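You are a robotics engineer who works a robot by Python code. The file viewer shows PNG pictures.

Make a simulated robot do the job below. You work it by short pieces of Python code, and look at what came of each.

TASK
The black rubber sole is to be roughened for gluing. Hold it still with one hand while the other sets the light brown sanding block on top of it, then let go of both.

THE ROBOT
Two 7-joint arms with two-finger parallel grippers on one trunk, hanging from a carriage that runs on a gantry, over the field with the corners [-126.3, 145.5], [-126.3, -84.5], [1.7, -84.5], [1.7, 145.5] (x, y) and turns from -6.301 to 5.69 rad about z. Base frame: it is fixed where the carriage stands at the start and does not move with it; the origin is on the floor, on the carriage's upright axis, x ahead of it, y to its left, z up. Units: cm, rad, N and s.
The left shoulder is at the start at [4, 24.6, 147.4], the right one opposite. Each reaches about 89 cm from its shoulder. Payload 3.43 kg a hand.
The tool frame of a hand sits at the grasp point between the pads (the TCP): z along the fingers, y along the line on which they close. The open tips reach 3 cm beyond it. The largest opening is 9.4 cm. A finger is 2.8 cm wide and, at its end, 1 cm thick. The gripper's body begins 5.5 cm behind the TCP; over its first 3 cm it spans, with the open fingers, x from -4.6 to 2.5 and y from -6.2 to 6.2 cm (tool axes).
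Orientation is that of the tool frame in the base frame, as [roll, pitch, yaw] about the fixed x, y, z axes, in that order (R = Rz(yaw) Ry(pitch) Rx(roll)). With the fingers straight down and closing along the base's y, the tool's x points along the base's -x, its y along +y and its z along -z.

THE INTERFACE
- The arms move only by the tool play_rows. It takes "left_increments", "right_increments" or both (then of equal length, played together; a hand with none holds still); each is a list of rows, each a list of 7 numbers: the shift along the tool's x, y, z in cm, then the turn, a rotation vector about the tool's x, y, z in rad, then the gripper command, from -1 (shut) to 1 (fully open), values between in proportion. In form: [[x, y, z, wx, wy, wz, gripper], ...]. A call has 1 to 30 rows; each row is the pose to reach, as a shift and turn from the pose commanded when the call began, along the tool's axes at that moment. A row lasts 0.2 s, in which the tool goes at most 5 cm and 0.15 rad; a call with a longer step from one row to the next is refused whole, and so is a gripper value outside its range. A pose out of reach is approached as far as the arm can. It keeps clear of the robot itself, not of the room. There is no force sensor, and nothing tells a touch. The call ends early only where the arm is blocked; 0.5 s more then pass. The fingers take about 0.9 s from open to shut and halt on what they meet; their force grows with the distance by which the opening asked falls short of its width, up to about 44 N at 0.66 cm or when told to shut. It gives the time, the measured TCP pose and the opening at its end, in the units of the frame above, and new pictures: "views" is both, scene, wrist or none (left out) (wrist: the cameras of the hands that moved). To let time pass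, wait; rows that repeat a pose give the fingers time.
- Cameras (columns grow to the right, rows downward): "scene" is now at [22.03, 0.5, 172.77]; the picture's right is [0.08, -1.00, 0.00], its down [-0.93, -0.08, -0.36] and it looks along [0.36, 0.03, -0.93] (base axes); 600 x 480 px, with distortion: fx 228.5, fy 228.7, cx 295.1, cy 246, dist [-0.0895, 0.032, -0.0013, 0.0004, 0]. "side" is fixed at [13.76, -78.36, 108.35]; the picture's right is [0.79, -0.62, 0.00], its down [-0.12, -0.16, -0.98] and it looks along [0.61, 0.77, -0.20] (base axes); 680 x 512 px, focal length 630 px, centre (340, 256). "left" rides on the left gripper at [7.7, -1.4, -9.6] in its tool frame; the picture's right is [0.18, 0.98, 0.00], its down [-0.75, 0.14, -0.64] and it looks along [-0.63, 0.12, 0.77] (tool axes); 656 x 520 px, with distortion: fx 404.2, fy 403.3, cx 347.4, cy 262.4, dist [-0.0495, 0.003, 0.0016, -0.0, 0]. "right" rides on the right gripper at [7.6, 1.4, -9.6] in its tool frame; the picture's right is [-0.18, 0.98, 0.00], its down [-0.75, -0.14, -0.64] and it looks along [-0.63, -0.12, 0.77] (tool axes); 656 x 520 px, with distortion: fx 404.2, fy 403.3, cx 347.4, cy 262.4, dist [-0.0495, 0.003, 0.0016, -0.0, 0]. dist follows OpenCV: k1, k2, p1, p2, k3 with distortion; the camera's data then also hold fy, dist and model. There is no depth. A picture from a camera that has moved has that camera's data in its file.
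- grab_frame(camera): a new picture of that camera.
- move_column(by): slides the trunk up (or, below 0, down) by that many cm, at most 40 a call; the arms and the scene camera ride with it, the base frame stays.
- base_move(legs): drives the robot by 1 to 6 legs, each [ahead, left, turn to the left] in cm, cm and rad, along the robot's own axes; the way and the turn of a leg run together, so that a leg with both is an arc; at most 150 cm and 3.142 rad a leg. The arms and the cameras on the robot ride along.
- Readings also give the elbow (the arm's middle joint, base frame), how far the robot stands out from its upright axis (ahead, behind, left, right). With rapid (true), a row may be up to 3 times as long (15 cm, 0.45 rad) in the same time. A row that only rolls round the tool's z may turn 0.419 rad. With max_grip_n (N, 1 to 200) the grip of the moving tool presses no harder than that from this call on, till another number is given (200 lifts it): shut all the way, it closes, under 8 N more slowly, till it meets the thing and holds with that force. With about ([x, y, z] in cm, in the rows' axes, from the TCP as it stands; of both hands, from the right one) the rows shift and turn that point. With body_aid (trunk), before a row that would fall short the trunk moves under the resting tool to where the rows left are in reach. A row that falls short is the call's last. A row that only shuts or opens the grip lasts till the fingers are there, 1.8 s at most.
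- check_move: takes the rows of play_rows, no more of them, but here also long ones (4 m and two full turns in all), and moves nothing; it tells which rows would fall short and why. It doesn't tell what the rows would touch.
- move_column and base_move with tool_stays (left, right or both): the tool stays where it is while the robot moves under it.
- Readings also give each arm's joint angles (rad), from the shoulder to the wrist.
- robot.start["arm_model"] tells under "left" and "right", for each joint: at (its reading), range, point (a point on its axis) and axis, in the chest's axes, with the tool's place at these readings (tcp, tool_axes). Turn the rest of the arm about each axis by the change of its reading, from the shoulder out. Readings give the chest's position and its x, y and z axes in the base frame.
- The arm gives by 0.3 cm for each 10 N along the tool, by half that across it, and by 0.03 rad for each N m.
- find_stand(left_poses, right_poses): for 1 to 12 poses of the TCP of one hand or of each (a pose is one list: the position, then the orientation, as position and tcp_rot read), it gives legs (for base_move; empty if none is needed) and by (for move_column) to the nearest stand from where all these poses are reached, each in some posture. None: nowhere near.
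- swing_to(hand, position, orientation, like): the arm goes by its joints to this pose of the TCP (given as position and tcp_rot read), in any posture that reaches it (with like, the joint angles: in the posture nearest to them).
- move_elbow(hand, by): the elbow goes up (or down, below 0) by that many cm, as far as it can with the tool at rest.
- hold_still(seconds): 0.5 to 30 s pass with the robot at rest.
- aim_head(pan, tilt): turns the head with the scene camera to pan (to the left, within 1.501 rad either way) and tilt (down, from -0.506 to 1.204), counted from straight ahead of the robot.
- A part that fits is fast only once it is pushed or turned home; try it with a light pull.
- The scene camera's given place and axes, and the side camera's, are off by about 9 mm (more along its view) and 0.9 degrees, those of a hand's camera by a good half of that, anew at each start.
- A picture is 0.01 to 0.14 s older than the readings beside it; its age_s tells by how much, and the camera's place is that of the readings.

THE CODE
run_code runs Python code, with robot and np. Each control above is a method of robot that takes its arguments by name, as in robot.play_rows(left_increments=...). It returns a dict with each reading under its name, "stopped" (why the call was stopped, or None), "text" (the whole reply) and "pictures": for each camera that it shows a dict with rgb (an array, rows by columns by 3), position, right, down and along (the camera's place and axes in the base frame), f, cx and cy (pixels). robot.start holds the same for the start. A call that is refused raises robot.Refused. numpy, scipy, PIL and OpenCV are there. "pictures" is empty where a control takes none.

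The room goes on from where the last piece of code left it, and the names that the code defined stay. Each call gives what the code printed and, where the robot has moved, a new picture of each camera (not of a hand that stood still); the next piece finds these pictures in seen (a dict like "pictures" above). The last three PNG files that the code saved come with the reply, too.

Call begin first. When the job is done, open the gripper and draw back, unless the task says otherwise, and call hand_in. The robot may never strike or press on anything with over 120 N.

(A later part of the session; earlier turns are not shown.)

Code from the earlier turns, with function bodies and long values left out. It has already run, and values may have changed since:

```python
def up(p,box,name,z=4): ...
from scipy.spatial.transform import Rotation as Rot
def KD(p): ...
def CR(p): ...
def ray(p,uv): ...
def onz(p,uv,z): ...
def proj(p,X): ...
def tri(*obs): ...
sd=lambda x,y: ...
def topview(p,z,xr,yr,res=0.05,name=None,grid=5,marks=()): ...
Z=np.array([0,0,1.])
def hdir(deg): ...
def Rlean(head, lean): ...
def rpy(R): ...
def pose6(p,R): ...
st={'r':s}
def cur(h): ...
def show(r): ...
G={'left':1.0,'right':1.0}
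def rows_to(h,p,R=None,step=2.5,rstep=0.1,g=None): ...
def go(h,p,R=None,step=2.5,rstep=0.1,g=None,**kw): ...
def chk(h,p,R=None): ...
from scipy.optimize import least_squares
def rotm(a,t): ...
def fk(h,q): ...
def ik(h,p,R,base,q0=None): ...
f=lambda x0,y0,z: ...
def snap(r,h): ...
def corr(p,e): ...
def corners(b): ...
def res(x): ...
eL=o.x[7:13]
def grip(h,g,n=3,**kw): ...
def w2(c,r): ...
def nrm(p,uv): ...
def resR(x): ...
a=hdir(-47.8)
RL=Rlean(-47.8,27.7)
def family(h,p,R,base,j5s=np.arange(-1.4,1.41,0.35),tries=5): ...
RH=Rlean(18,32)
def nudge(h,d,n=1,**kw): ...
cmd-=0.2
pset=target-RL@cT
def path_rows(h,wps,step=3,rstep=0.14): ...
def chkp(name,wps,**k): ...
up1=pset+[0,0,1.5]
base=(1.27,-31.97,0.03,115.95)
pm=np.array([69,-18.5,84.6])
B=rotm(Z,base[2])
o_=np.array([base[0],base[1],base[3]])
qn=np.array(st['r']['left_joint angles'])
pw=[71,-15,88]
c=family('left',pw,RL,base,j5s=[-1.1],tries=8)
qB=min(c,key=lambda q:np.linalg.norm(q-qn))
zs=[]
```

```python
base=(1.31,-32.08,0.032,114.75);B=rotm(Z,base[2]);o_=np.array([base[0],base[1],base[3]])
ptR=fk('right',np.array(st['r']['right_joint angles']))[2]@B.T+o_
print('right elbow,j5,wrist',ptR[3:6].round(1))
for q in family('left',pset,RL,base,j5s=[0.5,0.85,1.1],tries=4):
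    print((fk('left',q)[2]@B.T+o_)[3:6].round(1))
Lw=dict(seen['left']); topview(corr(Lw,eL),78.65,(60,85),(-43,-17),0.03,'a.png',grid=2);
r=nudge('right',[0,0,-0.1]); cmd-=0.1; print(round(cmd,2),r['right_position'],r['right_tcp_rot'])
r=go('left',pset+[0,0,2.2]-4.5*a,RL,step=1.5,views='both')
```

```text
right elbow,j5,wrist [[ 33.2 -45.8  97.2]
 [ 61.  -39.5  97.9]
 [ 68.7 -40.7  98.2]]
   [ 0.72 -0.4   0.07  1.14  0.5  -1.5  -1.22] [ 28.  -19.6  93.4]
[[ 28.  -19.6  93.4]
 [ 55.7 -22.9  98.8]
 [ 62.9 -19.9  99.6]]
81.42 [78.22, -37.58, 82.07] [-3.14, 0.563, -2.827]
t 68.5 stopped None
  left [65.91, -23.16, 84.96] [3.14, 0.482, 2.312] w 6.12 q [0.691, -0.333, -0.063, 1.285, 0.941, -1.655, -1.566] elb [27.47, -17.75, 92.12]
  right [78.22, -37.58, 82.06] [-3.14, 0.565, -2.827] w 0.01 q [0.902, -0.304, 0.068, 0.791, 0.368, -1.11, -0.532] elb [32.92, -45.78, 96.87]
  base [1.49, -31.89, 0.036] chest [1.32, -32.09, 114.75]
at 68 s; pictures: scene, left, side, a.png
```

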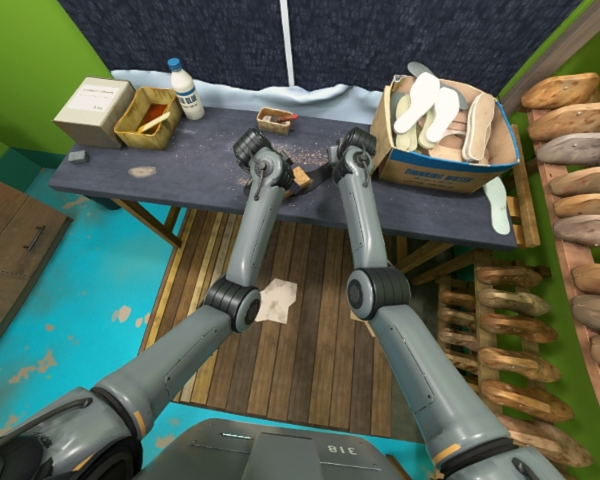

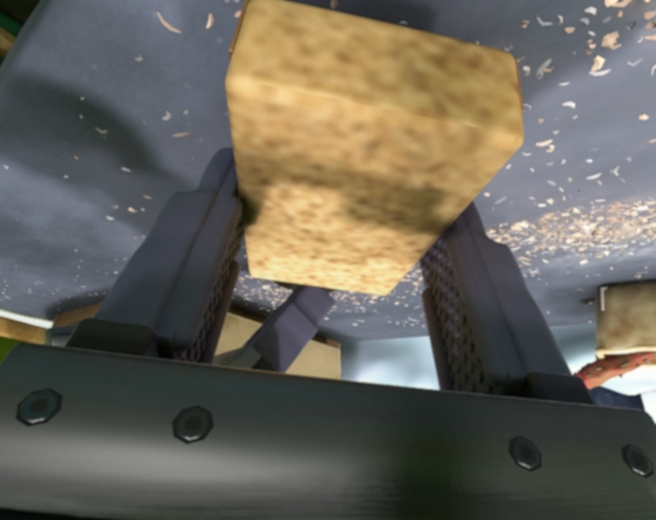

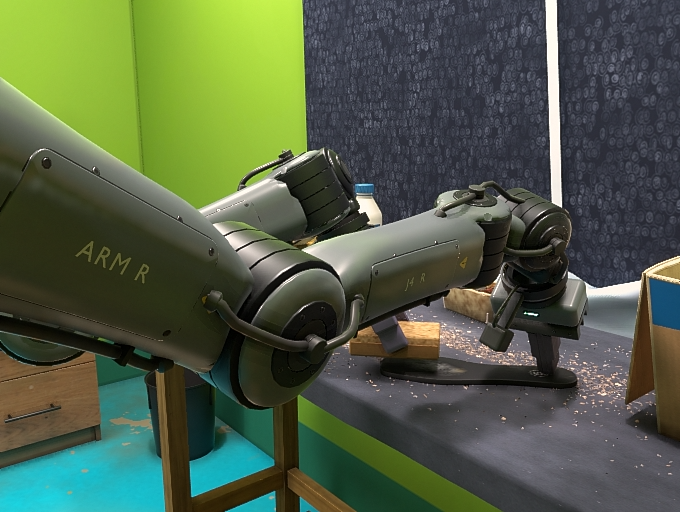

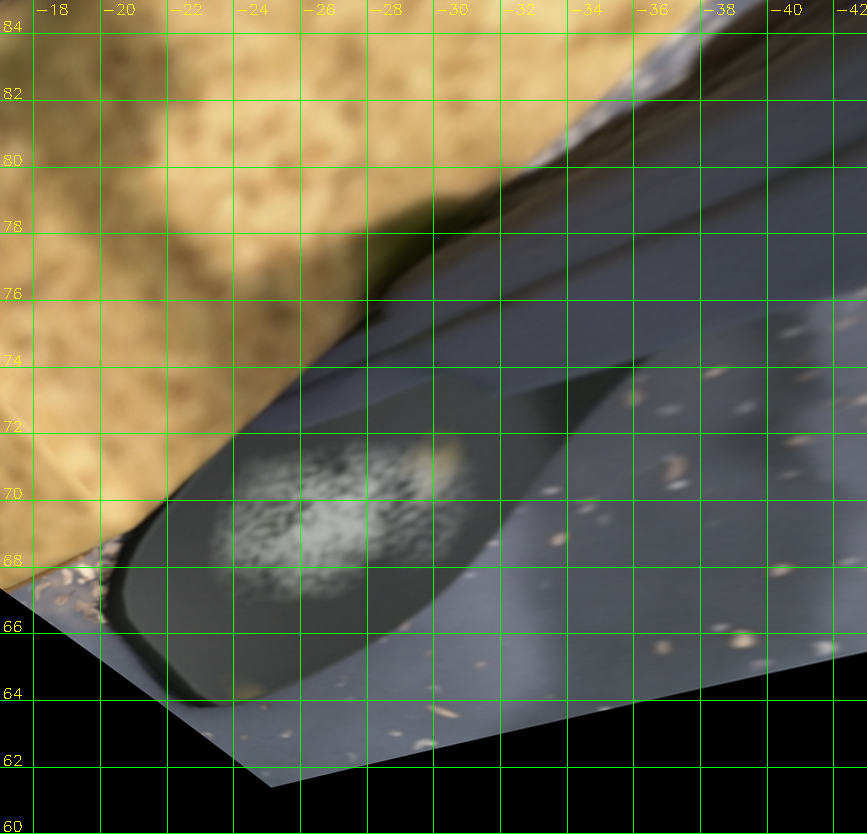

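```python
pset2=pset-0.3*a
chkp('rest',[(pset2+[0,0,1.0],RL),(pset2-[0,0,0.3],RL)],step=0.7)
t=robot.check_move(left_increments=path_rows('left',[(pset2+[0,0,1.0],RL),(pset2-[0,0,0.3],RL)],step=0.7))['text']
if 'every row' in t:
    r=go('left',pset2+[0,0,1.0],RL,step=0.7,views='both')
up(robot.grab_frame(camera='side')['pictures']['side'],(330,240,630,420),'a.png',4)
```

```text
rest 9 left hand would fall short: row 1, 2, 3, 4, 5, 6, 7, 8, 9 (row 1: the arm would meet the robot's body; short by 0.6 cm and 0.0 rad; another posture of the arm reaches the last pose; with body_aid the robot looks for a place from which the rows are in reach)
at 68 s; pictures: scene, side, a.png
```

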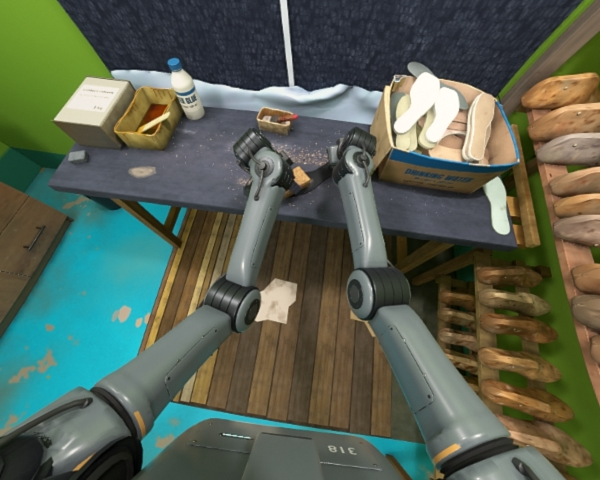

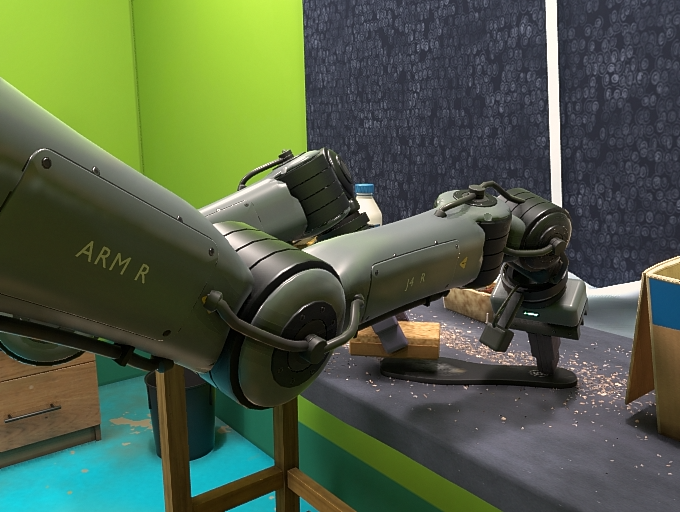

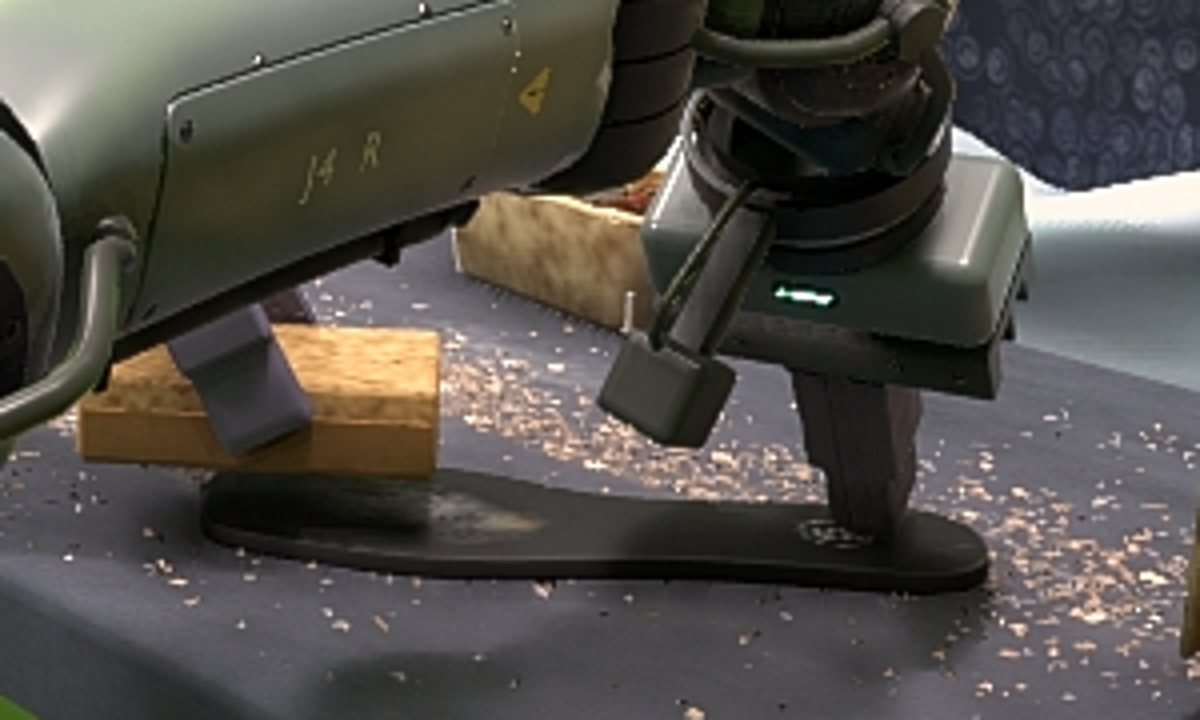

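```python
r=show(robot.move_elbow(hand='left',by=-4)); print([l for l in r['text'].split('\n') if 'reach' in l])
chkp('rest',[(pset2+[0,0,1.0],RL),(pset2-[0,0,0.3],RL)],step=0.7)
```

```text
t 68.9 stopped None
  left [65.92, -23.16, 84.97] [3.142, 0.482, 2.312] w 6.12 q [0.691, -0.333, -0.061, 1.285, 0.941, -1.655, -1.566] elb [27.47, -17.75, 92.12]
  right [78.23, -37.58, 82.06] [-3.14, 0.565, -2.827] w 0.01 q [0.902, -0.304, 0.068, 0.791, 0.368, -1.11, -0.534] elb [32.92, -45.78, 96.87]
  base [1.49, -31.89, 0.036] chest [1.32, -32.09, 114.75]
['left hand out of reach, approached as far as the arm can: row 1']
rest 9 left hand would fall short: row 1, 2, 3, 4, 5, 6, 7, 8, 9 (row 1: the arm would meet the robot's body; short by 0.6 cm and 0.0 rad; another posture of the arm reaches the last pose; with body_aid the robot looks for a place from which the rows are in reach)
at 69 s; pictures: scene, side
```

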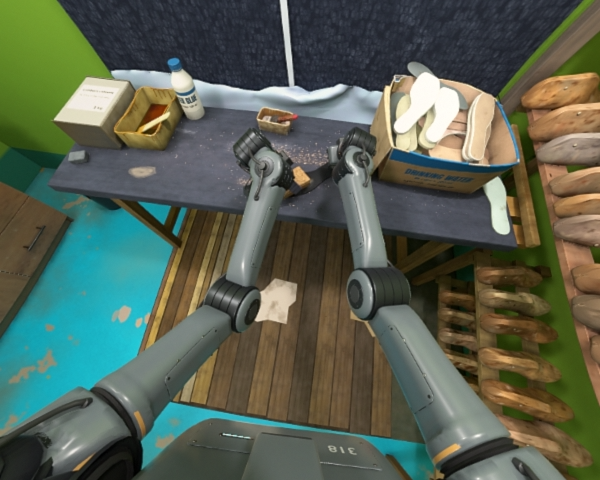

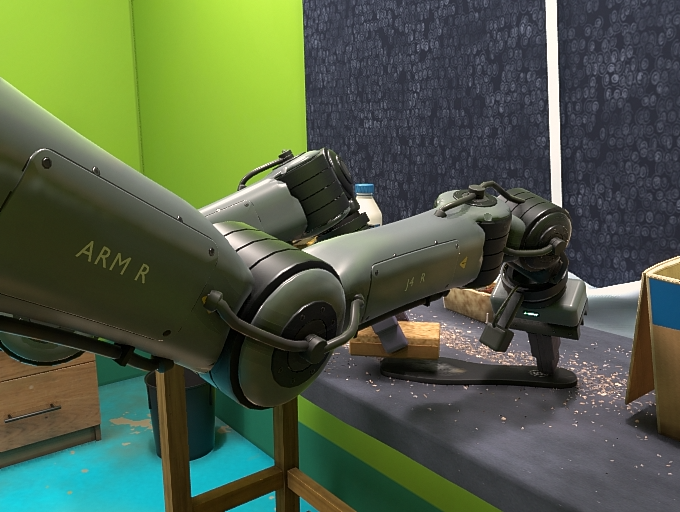

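```python
def fam(h,p,R,base,q0,j5s):
    bx,by,hd,cz=base; B=rotm(Z,hd); o=np.array([bx,by,cz]); pl=B.T@(np.array(p)-o); Rl=B.T@R
    out=[]
    for j5 in j5s:
        def F(x):
            a_,b_,_=fk(h,np.insert(x,4,j5)); return np.r_[a_-pl,20*Rot.from_matrix(Rl.T@b_).as_rotvec()]
        x0=np.delete(np.array(q0,float),4); x0[5]=q0[6]+q0[4]-j5
        r_=least_squares(F,x0,max_nfev=25)
        out.append('%.2f/%.2f'%(r_.x[1],r_.x[3]) if np.linalg.norm(r_.fun)<.05 else '   --    ')
    return ' '.join(out)
qL=st['r']['left_joint angles'];qR=st['r']['right_joint angles']
J=[-1.0,-0.5,0,0.5,0.95,1.3]
print(J)
print('now',fam('left',cur('left')[0],RL,base,qL,J))
pR=np.array([78.22,-37.58,82.06])
for bs in [base,(1.4,-32,0.032,121),(1.4,-32,0.032,108),(1.5,-35,0.032,115),(1.5,-32,-0.03,115),(1.5,-37,0.06,115),(1.5,-35,0.0,118),(-2,-32,0.03,110)]:
    print(bs);print('   L',fam('left',pset2,RL,bs,qL,J));print('   R',fam('right',pR,RH,bs,qR,J))
for stp in (1.5,2.2,4.5):
    chkp('step%g'%stp,[(pset2+[0,0,1.0],RL),(pset2-[0,0,0.3],RL)],step=stp)
```

```text
[-1.0, -0.5, 0, 0.5, 0.95, 1.3]
now -0.33/1.26 -0.35/1.36 -0.35/1.39 -0.34/1.36 -0.34/1.27 -0.36/1.16
(1.31, -32.08, 0.032, 114.75)
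   L -0.19/1.02 -0.30/1.15 -0.35/1.19 -0.40/1.15 -0.47/1.03    --    
   R    --     -0.04/0.75 -0.19/0.83 -0.35/0.75    --        --    
(1.4, -32, 0.032, 121)
   L -0.03/0.87 -0.24/1.04 -0.34/1.08 -0.44/1.04 -0.56/0.89    --    
   R    --     -0.03/0.53 -0.19/0.65 -0.36/0.53    --        --    
(1.4, -32, 0.032, 108)
   L -0.33/1.11 -0.36/1.23 -0.36/1.27 -0.36/1.23 -0.38/1.13 -0.43/0.99
   R 0.08/0.66 -0.08/0.89 -0.19/0.95 -0.31/0.89 -0.48/0.70    --    
(1.5, -35, 0.032, 115)
   L -0.20/1.06 -0.29/1.19 -0.34/1.23 -0.37/1.19 -0.42/1.08 -0.57/0.93
   R    --     -0.07/0.68 -0.21/0.77 -0.38/0.68    --        --    
(1.5, -32, -0.03, 115)
   L -0.20/1.13 -0.28/1.25 -0.32/1.28 -0.35/1.25 -0.40/1.14 -0.54/1.01
   R    --     -0.10/0.59 -0.24/0.69 -0.40/0.59    --        --    
(1.5, -37, 0.06, 115)
   L -0.20/1.03 -0.30/1.17 -0.34/1.21 -0.37/1.17 -0.42/1.05 -0.56/0.89
   R    --     -0.06/0.69 -0.21/0.77 -0.37/0.69    --        --    
(1.5, -35, 0.0, 118)
   L -0.13/1.06 -0.26/1.19 -0.32/1.23 -0.37/1.19 -0.44/1.08    --    
   R    --     -0.12/0.44 -0.25/0.58 -0.40/0.44    --        --    
(-2, -32, 0.03, 110)
   L -0.18/0.83 -0.29/1.01 -0.34/1.06 -0.39/1.01 -0.45/0.86    --    
   R    --     -0.08/0.45 -0.20/0.59 -0.32/0.45    --        --    
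step1.5 4 left hand would fall short: row 1, 2, 3, 4 (row 1: the arm would meet the robot's body; short by 1.5 cm and 0.0 rad; another posture of the arm reaches the last pose; with body_aid the robot looks for a place from which the rows are in reach)
step2.2 3 left hand would fall short: row 1, 2, 3 (row 1: the arm would meet the robot's body; short by 2.2 cm and 0.0 rad; another posture of the arm reaches the last pose; with body_aid the robot looks for a place from which the rows are in reach)
step4.5 2 left hand would fall short: row 1, 2 (row 1: the arm would meet the robot's body; short by 4.3 cm and 0.0 rad; another posture of the arm reaches the last pose; with body_aid the robot looks for a place from which the rows are in reach)
at 69 s; pictures: scene, side
```

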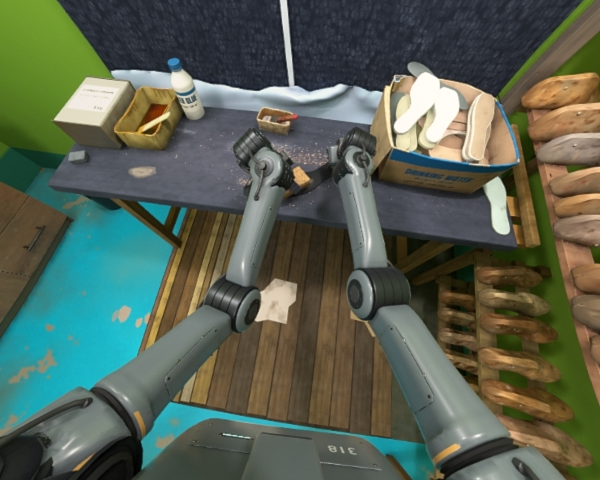

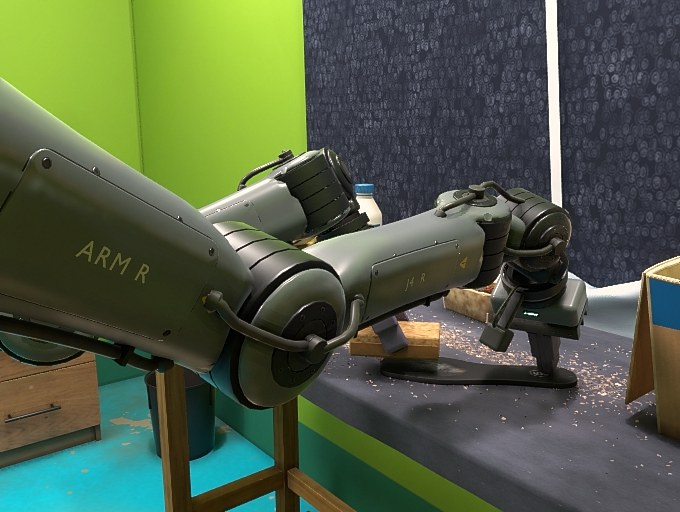

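```python
t=robot.check_move(left_increments=path_rows('left',[([73,-16,85],RL)],step=1.5))['text'];print(t)
if 'every row' in t:
    r=go('left',[73,-16,85],RL,step=1.5)
    print(fam('left',cur('left')[0],RL,base,r['left_joint angles'],J))
    r=show(robot.move_elbow(hand='left',by=-6)); print([l for l in r['text'].split('\n') if 'reach' in l])
    chkp('rest',[(pset2+[0,0,1.0],RL),(pset2-[0,0,0.3],RL)],step=0.7)
```

```text
every row is in reach
t 70.8 stopped None
  left [72.92, -15.9, 85.03] [3.142, 0.482, 2.312] w 6.12 q [0.941, -0.297, 0.286, 0.937, 0.703, -1.504, -1.573] elb [33.2, -15.32, 97.78]
  right [78.23, -37.58, 82.06] [-3.14, 0.565, -2.827] w 0.01 q [0.902, -0.304, 0.068, 0.789, 0.368, -1.11, -0.532] elb [32.92, -45.78, 96.87]
  base [1.48, -31.89, 0.036] chest [1.32, -32.09, 114.75]
-0.07/0.81 -0.19/0.99 -0.25/1.04 -0.28/0.99 -0.32/0.84    --    
t 72.0 stopped None
  left [73.07, -15.96, 85.02] [-3.14, 0.482, 2.305] w 6.12 q [0.871, -0.264, 0.281, 1.025, 0.241, -1.552, -1.157] elb [32.01, -14.31, 95.94]
  right [78.24, -37.58, 82.07] [-3.14, 0.565, -2.827] w 0.01 q [0.902, -0.304, 0.068, 0.789, 0.368, -1.108, -0.532] elb [33.01, -45.92, 97.17]
  base [1.49, -31.89, 0.036] chest [1.32, -32.08, 114.8]
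['left hand out of reach, approached as far as the arm can: row 1']
rest 19 every row is in reach
at 72 s; pictures: scene, left, side
```

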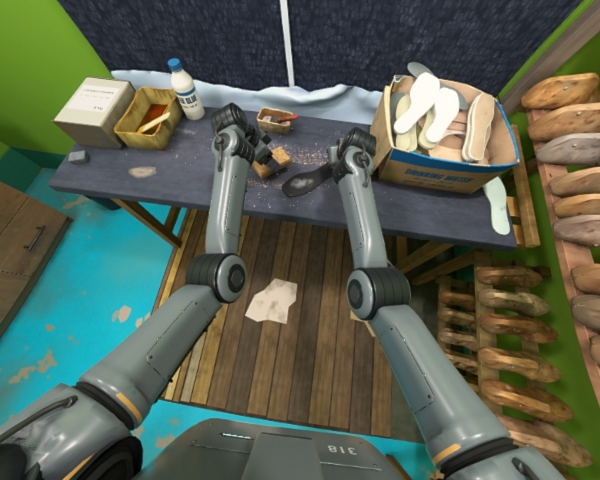

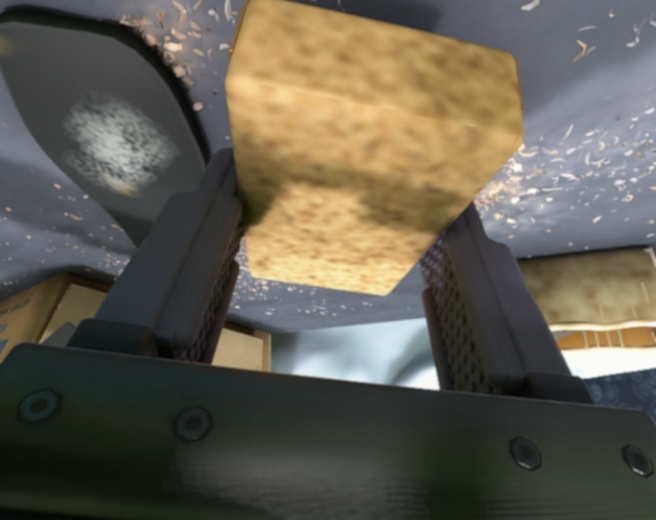

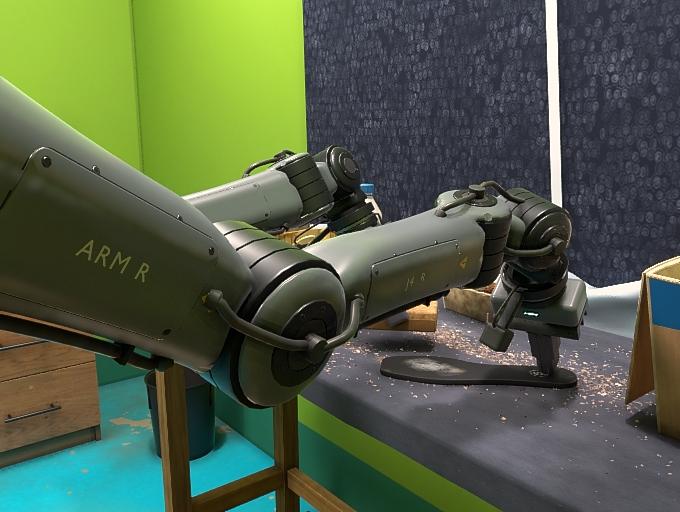

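```python
rows=path_rows('left',[(pset2+[0,0,1.0],RL)],step=0.7)
r=show(robot.play_rows(left_increments=rows)); print([l for l in r['text'].split('\n') if 'reach' in l])
chkp('down',[(pset2-[0,0,0.3],RL)],step=0.3)
up(robot.grab_frame(camera='side')['pictures']['side'],(330,240,630,420),'a.png',4)
```

```text
t 78.2 stopped None
  left [68.63, -26.29, 83.69] [3.141, 0.483, 2.311] w 6.12 q [0.829, -0.178, 0.075, 0.998, -1.108, -1.384, 0.319] elb [31.22, -12.0, 94.5]
  right [78.25, -37.57, 82.06] [-3.14, 0.565, -2.827] w 0.01 q [0.904, -0.304, 0.066, 0.792, 0.37, -1.112, -0.534] elb [33.0, -45.85, 96.86]
  base [1.49, -31.89, 0.036] chest [1.32, -31.95, 114.63]
[]
down 5 every row is in reach
at 78 s; pictures: scene, left, side, a.png
```

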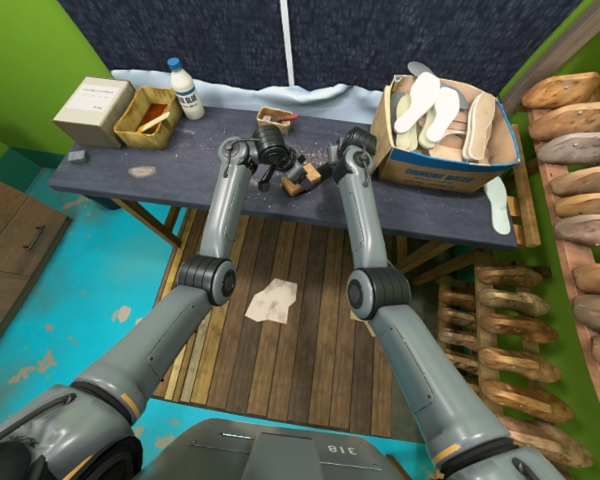

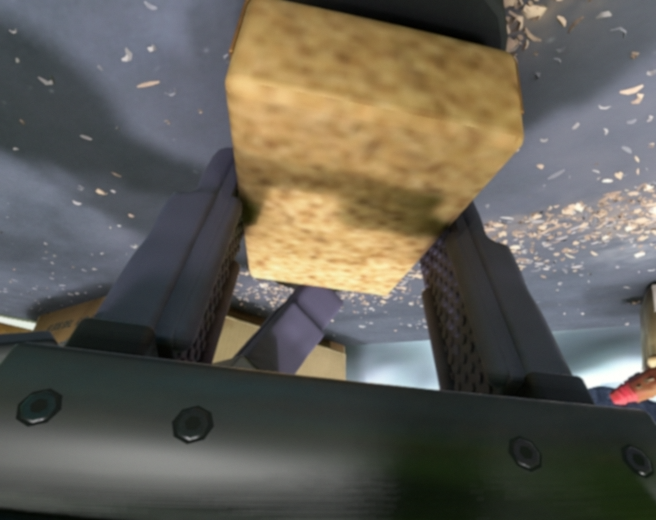

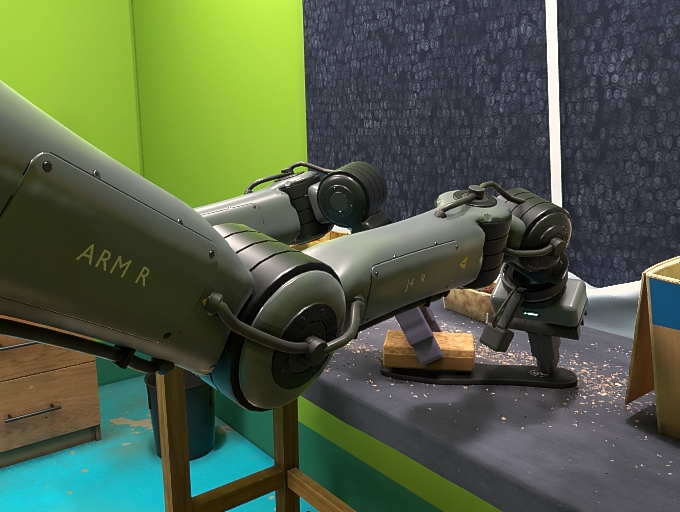

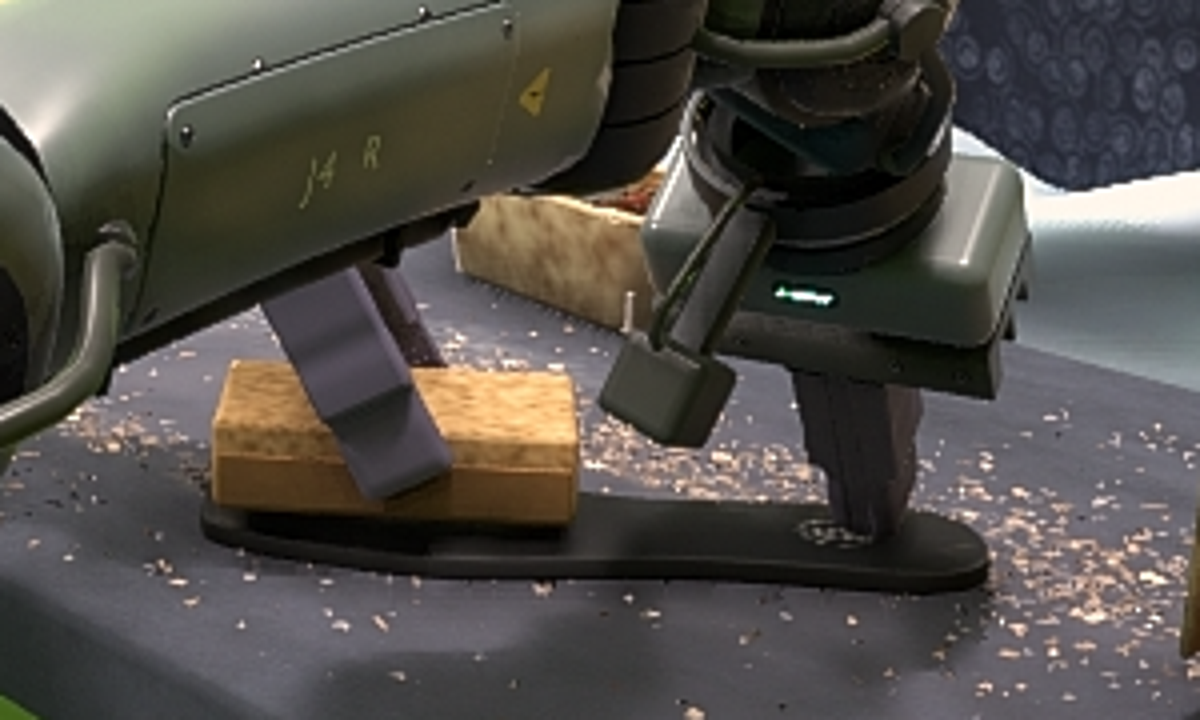

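```python
zc=cur('left')[0][2]
r=nudge('left',0.4*a+[0,0,-0.4],n=2); zc-=0.4; print(round(zc,2),r['left_position'])
lag0=r['left_position'][2]-zc
for dz in [0.2]+[0.15]*6:
    r=nudge('left',[0,0,-dz]); zc-=dz
    z=r['left_position'][2]
    print(round(zc,2),r['left_position'],r['left_tcp_rot'],'lag',round(z-zc,2),'right',r['right_position'],r['right_tcp_rot'])
    if z-zc-lag0>0.17 or r['stopped']: break
r=robot.hold_still(seconds=1.0); st['r']=r
up(robot.grab_frame(camera='side')['pictures']['side'],(330,240,630,420),'a.png',4)
```

```text
83.29 [68.84, -26.54, 83.37]
83.09 [68.99, -26.55, 83.14] [3.141, 0.482, 2.311] lag 0.05 right [78.26, -37.57, 82.07] [-3.14, 0.565, -2.827]
82.94 [68.76, -26.6, 83.1] [3.141, 0.483, 2.311] lag 0.16 right [78.26, -37.57, 82.06] [-3.14, 0.565, -2.827]
82.79 [68.83, -26.53, 82.96] [3.141, 0.483, 2.311] lag 0.17 right [78.26, -37.57, 82.07] [-3.14, 0.565, -2.827]
82.64 [68.82, -26.55, 82.91] [3.14, 0.482, 2.311] lag 0.27 right [78.26, -37.57, 82.07] [-3.14, 0.565, -2.827]
at 82 s; pictures: scene, left, side, a.png
```

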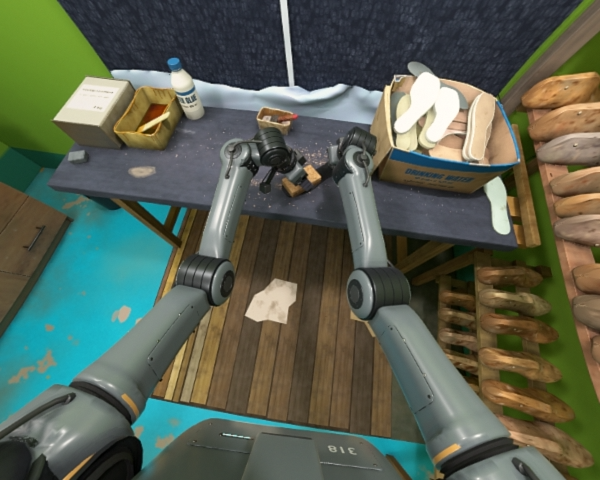

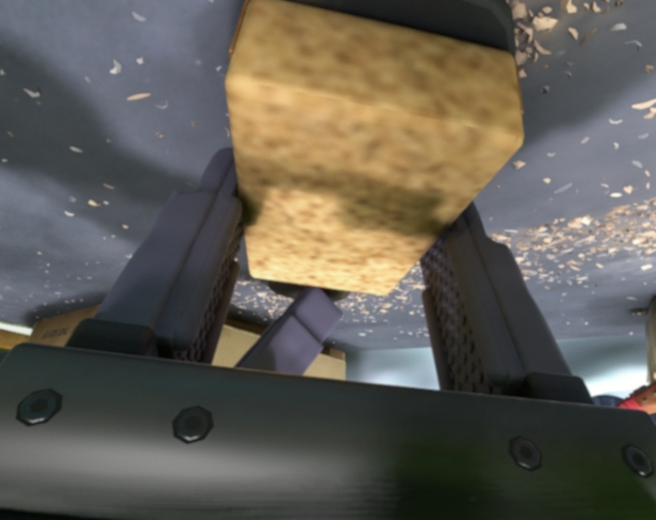

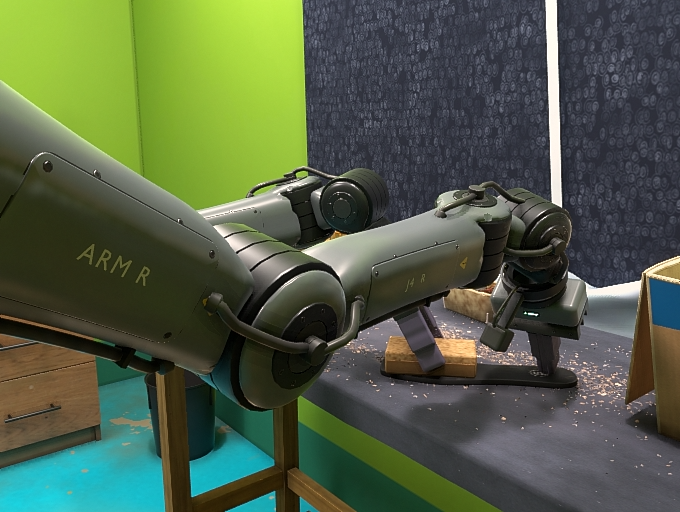

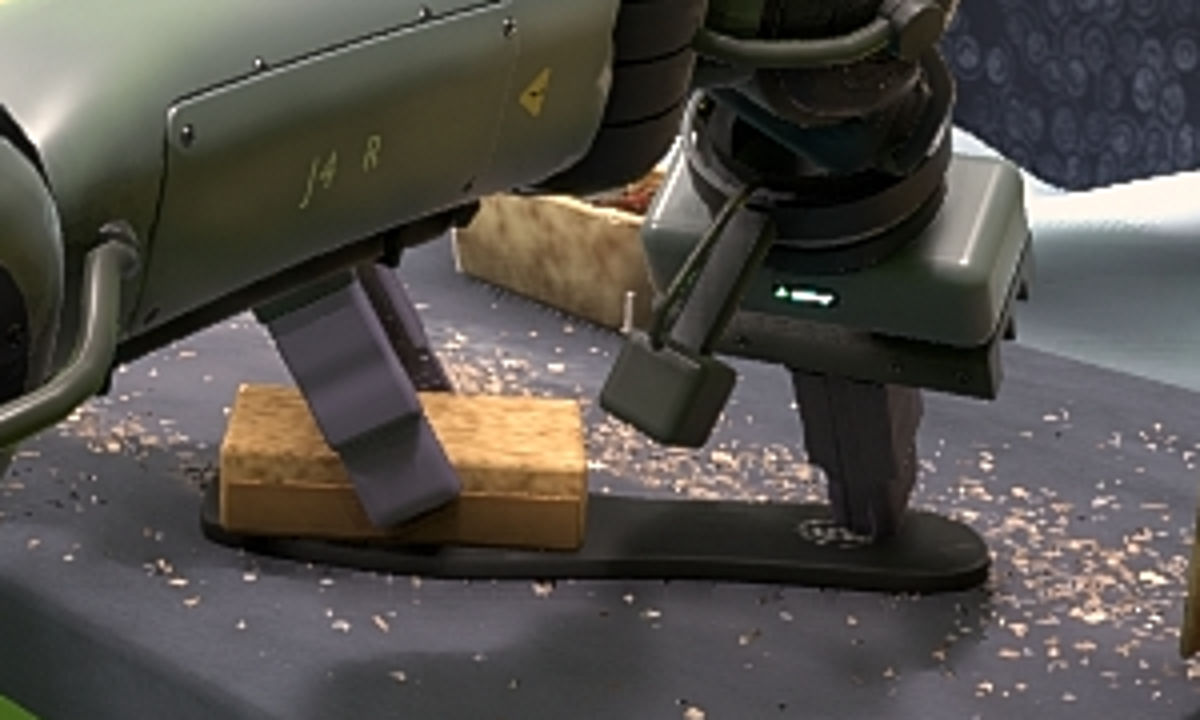

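```python
zprev=cur('left')[0][2]
for i in range(3):
    r=nudge('left',[0,0,-0.12]); zc-=0.12; z=r['left_position'][2]
    print(round(zc,2),r['left_position'],r['left_tcp_rot'],'lag',round(z-zc,2))
    if z-zc>0.33: break
if z-zc>0.33:
    r=nudge('left',[0,0,0.12]); print(r['left_position'])
    r=robot.hold_still(seconds=0.7)
    G['left']=0.8
    r=show(robot.play_rows(left_increments=[[0,0,0,0,0,0,g] for g in (0.36,0.45,0.6,0.8,0.8)]))
    r=robot.hold_still(seconds=1.0); st['r']=r
up(robot.grab_frame(camera='side')['pictures']['side'],(330,240,630,420),'a.png',4)
```

```text
82.52 [68.91, -26.48, 82.8] [-3.141, 0.481, 2.311] lag 0.28
82.4 [68.91, -26.48, 82.8] [-3.141, 0.481, 2.311] lag 0.4
[68.92, -26.48, 82.81]
t 85.5 stopped None
  left [68.82, -26.53, 82.53] [3.141, 0.483, 2.311] w 8.5 q [0.822, -0.162, 0.031, 0.979, -1.063, -1.339, 0.298] elb [31.12, -11.65, 94.24]
  right [78.27, -37.57, 82.07] [-3.14, 0.565, -2.827] w 0.01 q [0.904, -0.304, 0.068, 0.792, 0.37, -1.112, -0.534] elb [33.0, -45.85, 96.86]
  base [1.49, -31.89, 0.036] chest [1.33, -31.95, 114.63]
at 87 s; pictures: scene, left, side, a.png
```

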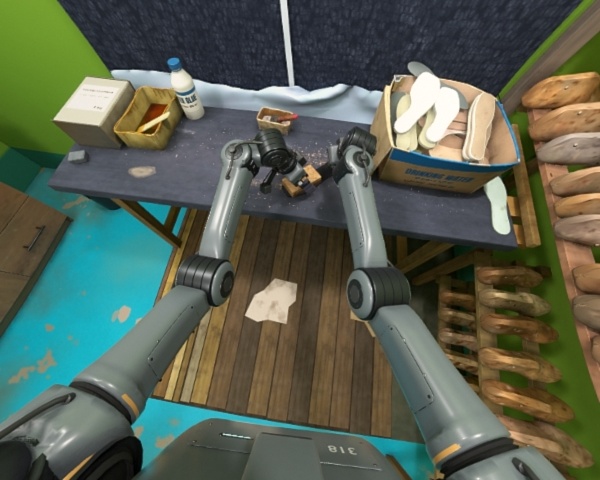

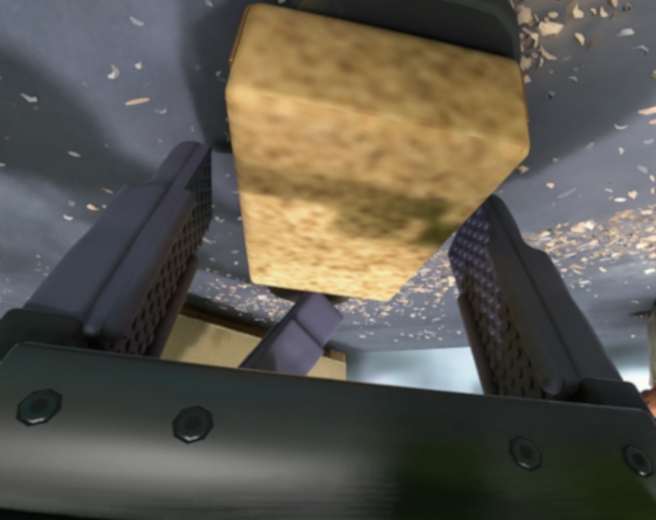

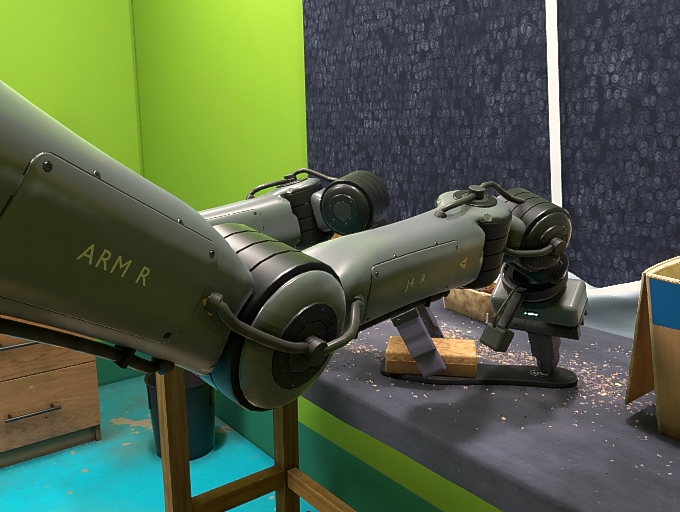

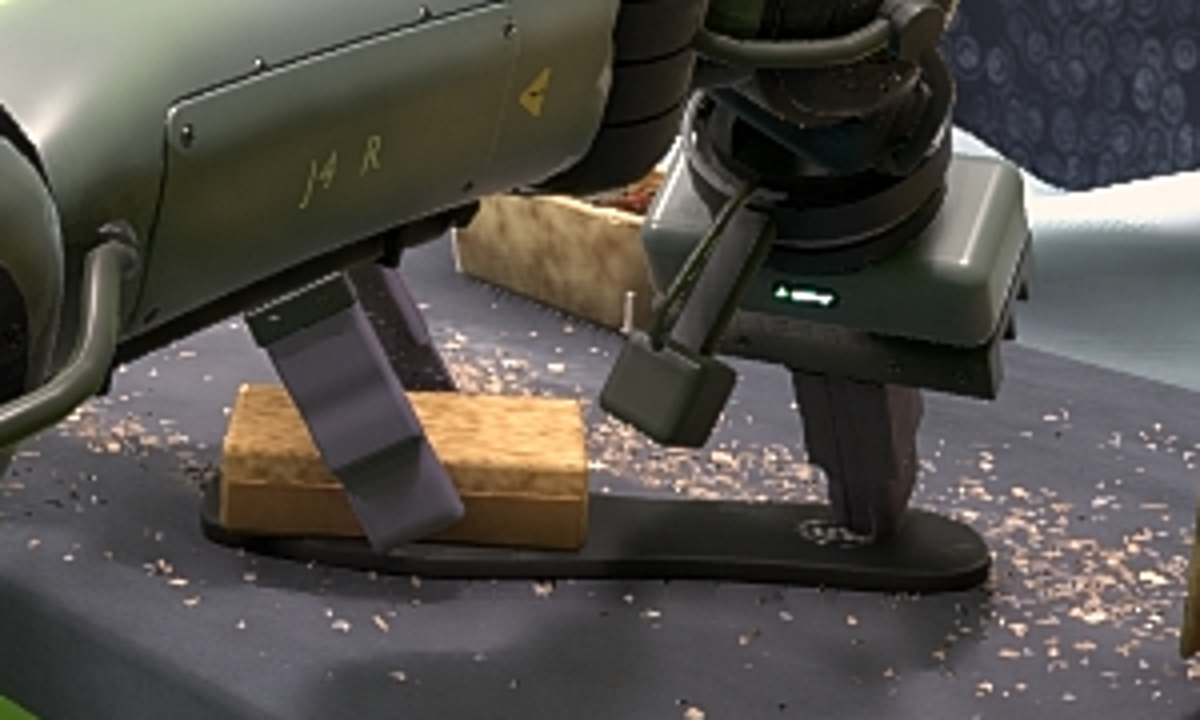

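```python
pl=cur('left')[0]
wps=[(pl+[0,0,4.5]-0.5*a,RL)]
t=robot.check_move(left_increments=path_rows('left',wps,step=1))['text'];print(t)
if 'every row' in t:
    r=show(robot.play_rows(left_increments=path_rows('left',wps,step=1)))
    wps=[([69,-14,89],Rlean(-25,27.7)),([66,-2,92],Rlean(0,27.7))]
    t=robot.check_move(left_increments=path_rows('left',wps,step=2.5))['text'];print(t)
    if 'every row' in t:
        G['left']=1.0
        r=show(robot.play_rows(left_increments=path_rows('left',wps,step=2.5)))
    r=nudge('right',[0,0,1.5],n=4); show(r)
    chk('right',[76,-38,91],RH)
```

```text
every row is in reach
t 87.9 stopped None
  left [68.58, -26.31, 87.15] [-3.141, 0.484, 2.304] w 8.5 q [0.873, -0.236, 0.192, 1.016, -1.211, -1.503, 0.356] elb [32.15, -13.95, 95.56]
  right [78.27, -37.57, 82.07] [-3.14, 0.565, -2.827] w 0.01 q [0.904, -0.304, 0.066, 0.792, 0.37, -1.112, -0.534] elb [33.0, -45.85, 96.86]
  base [1.49, -31.89, 0.036] chest [1.33, -31.95, 114.63]
every row is in reach
t 90.5 stopped None
  left [66.05, -2.0, 91.87] [-3.138, 0.482, -3.134] w 9.4 q [0.763, -0.136, 0.468, 1.482, -1.121, -1.827, 0.663] elb [29.8, -9.67, 92.29]
  right [78.27, -37.57, 82.07] [-3.14, 0.565, -2.827] w 0.01 q [0.902, -0.304, 0.068, 0.789, 0.368, -1.108, -0.532] elb [32.9, -45.79, 97.14]
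  base [1.49, -31.89, 0.036] chest [1.31, -32.1, 114.81]
t 91.7 stopped None
  left [65.69, -1.85, 91.84] [-3.139, 0.483, -3.136] w 9.4 q [0.763, -0.138, 0.469, 1.485, -1.121, -1.831, 0.66] elb [30.04, -10.09, 91.95]
  right [78.26, -37.52, 83.02] [-3.14, 0.557, -2.83] w 0.01 q [0.909, -0.304, 0.054, 0.806, 0.382, -1.138, -0.534] elb [33.05, -45.59, 97.27]
  base [1.49, -31.89, 0.036] chest [1.33, -32.1, 114.7]
every row is in reach
at 92 s; pictures: scene, right, left, side
```

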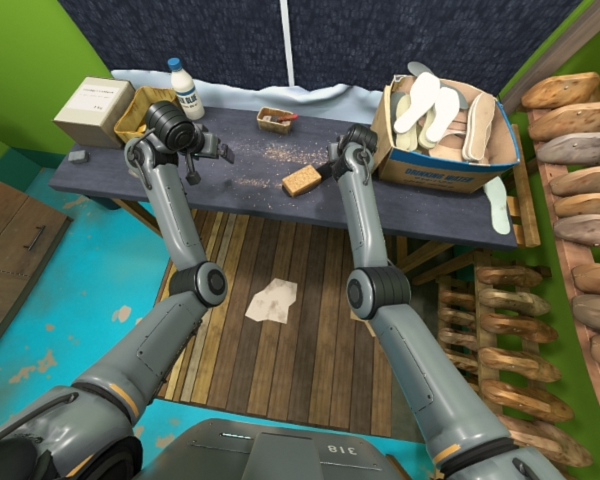

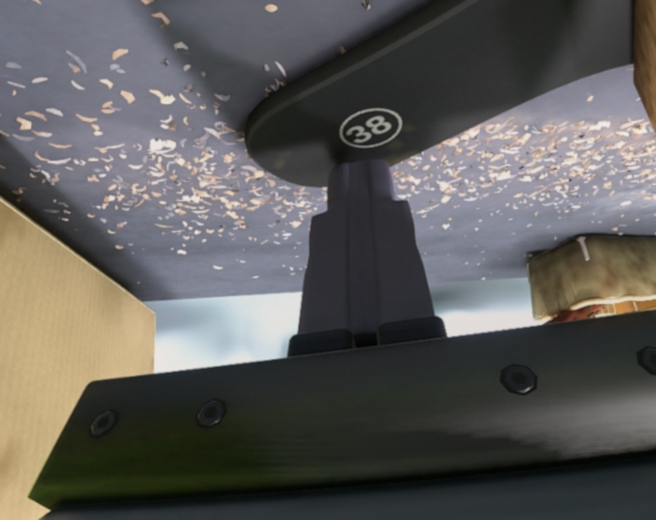

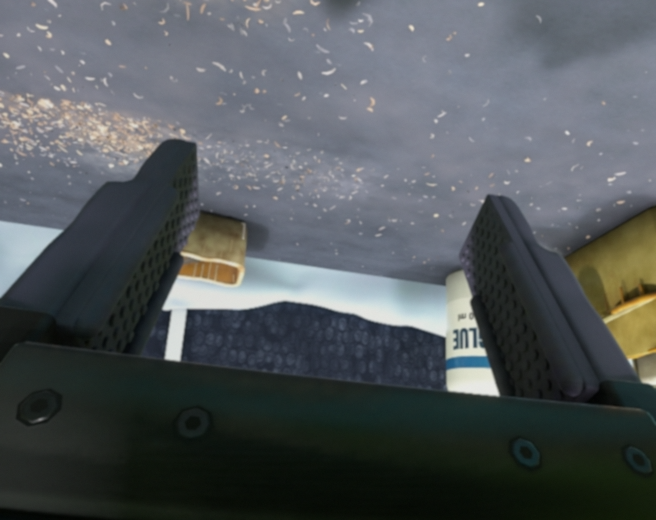

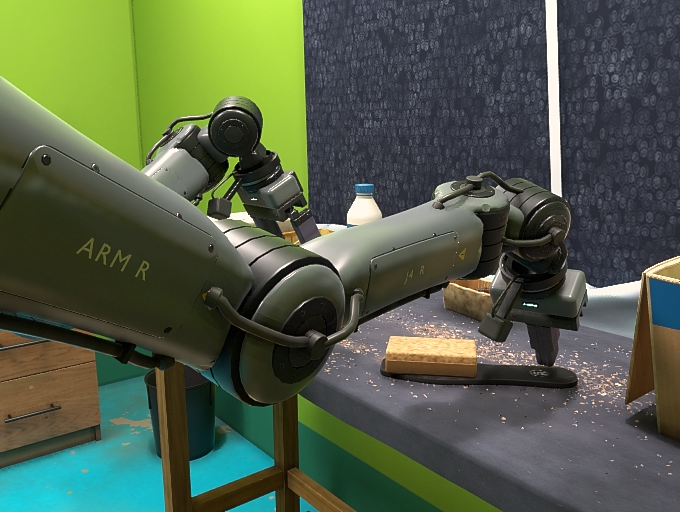

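```python
r=go('right',[76,-38,91],RH,step=2)
t=robot.check_move(right_increments=rows_to('right',[64,-37,92],RH))['text'];print(t)
if 'every row' in t: r=go('right',[64,-37,92],RH,g=1.0)
r=show(robot.move_column(by=12))
r=show(robot.hold_still(seconds=2))
ps=robot.grab_frame(camera='side')['pictures']['side']; up(ps,(330,280,630,420),'a.png',4)
pc=robot.grab_frame(camera='scene')['pictures']['scene']; up(pc,(40,60,540,280),'b.png',3)
```

```text
t 93.3 stopped None
  left [65.68, -1.84, 91.82] [-3.139, 0.483, -3.136] w 9.4 q [0.763, -0.138, 0.469, 1.485, -1.121, -1.831, 0.66] elb [30.04, -10.09, 91.95]
  right [75.88, -38.07, 91.01] [-3.14, 0.56, -2.822] w 0.01 q [0.881, -0.274, -0.08, 1.073, 0.494, -1.398, -0.567] elb [32.79, -46.25, 96.44]
  base [1.49, -31.89, 0.036] chest [1.33, -32.1, 114.7]
every row is in reach
t 94.8 stopped None
  left [65.69, -1.85, 91.83] [-3.139, 0.483, -3.136] w 9.4 q [0.763, -0.138, 0.469, 1.485, -1.121, -1.831, 0.66] elb [30.04, -10.09, 91.95]
  right [64.35, -36.97, 91.89] [-3.14, 0.56, -2.828] w 9.4 q [0.616, -0.093, -0.443, 1.63, 0.672, -1.702, -0.459] elb [27.74, -51.5, 88.92]
  base [1.48, -31.89, 0.036] chest [1.33, -32.1, 114.7]
t 96.8 stopped None
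  left [65.77, -1.82, 103.84] [-3.139, 0.483, -3.136] w 9.4 q [0.764, -0.14, 0.469, 1.485, -1.115, -1.833, 0.653] elb [29.82, -9.84, 103.94]
  right [64.27, -37.08, 104.01] [-3.139, 0.558, -2.827] w 9.4 q [0.627, -0.093, -0.449, 1.623, 0.693, -1.707, -0.476] elb [28.18, -51.44, 100.93]
  base [1.48, -31.89, 0.036] chest [1.35, -32.05, 126.4]
t 98.8 stopped None
  left [65.79, -1.85, 103.85] [-3.139, 0.483, -3.136] w 9.4 q [0.766, -0.14, 0.469, 1.487, -1.114, -1.836, 0.653] elb [30.02, -9.81, 104.2]
  right [64.27, -37.07, 104.04] [-3.139, 0.558, -2.827] w 9.4 q [0.627, -0.093, -0.449, 1.623, 0.693, -1.707, -0.475] elb [28.18, -51.44, 100.93]
  base [1.49, -31.89, 0.036] chest [1.35, -32.04, 126.41]
at 99 s; pictures: scene, right, left, side, a.png, b.png
```

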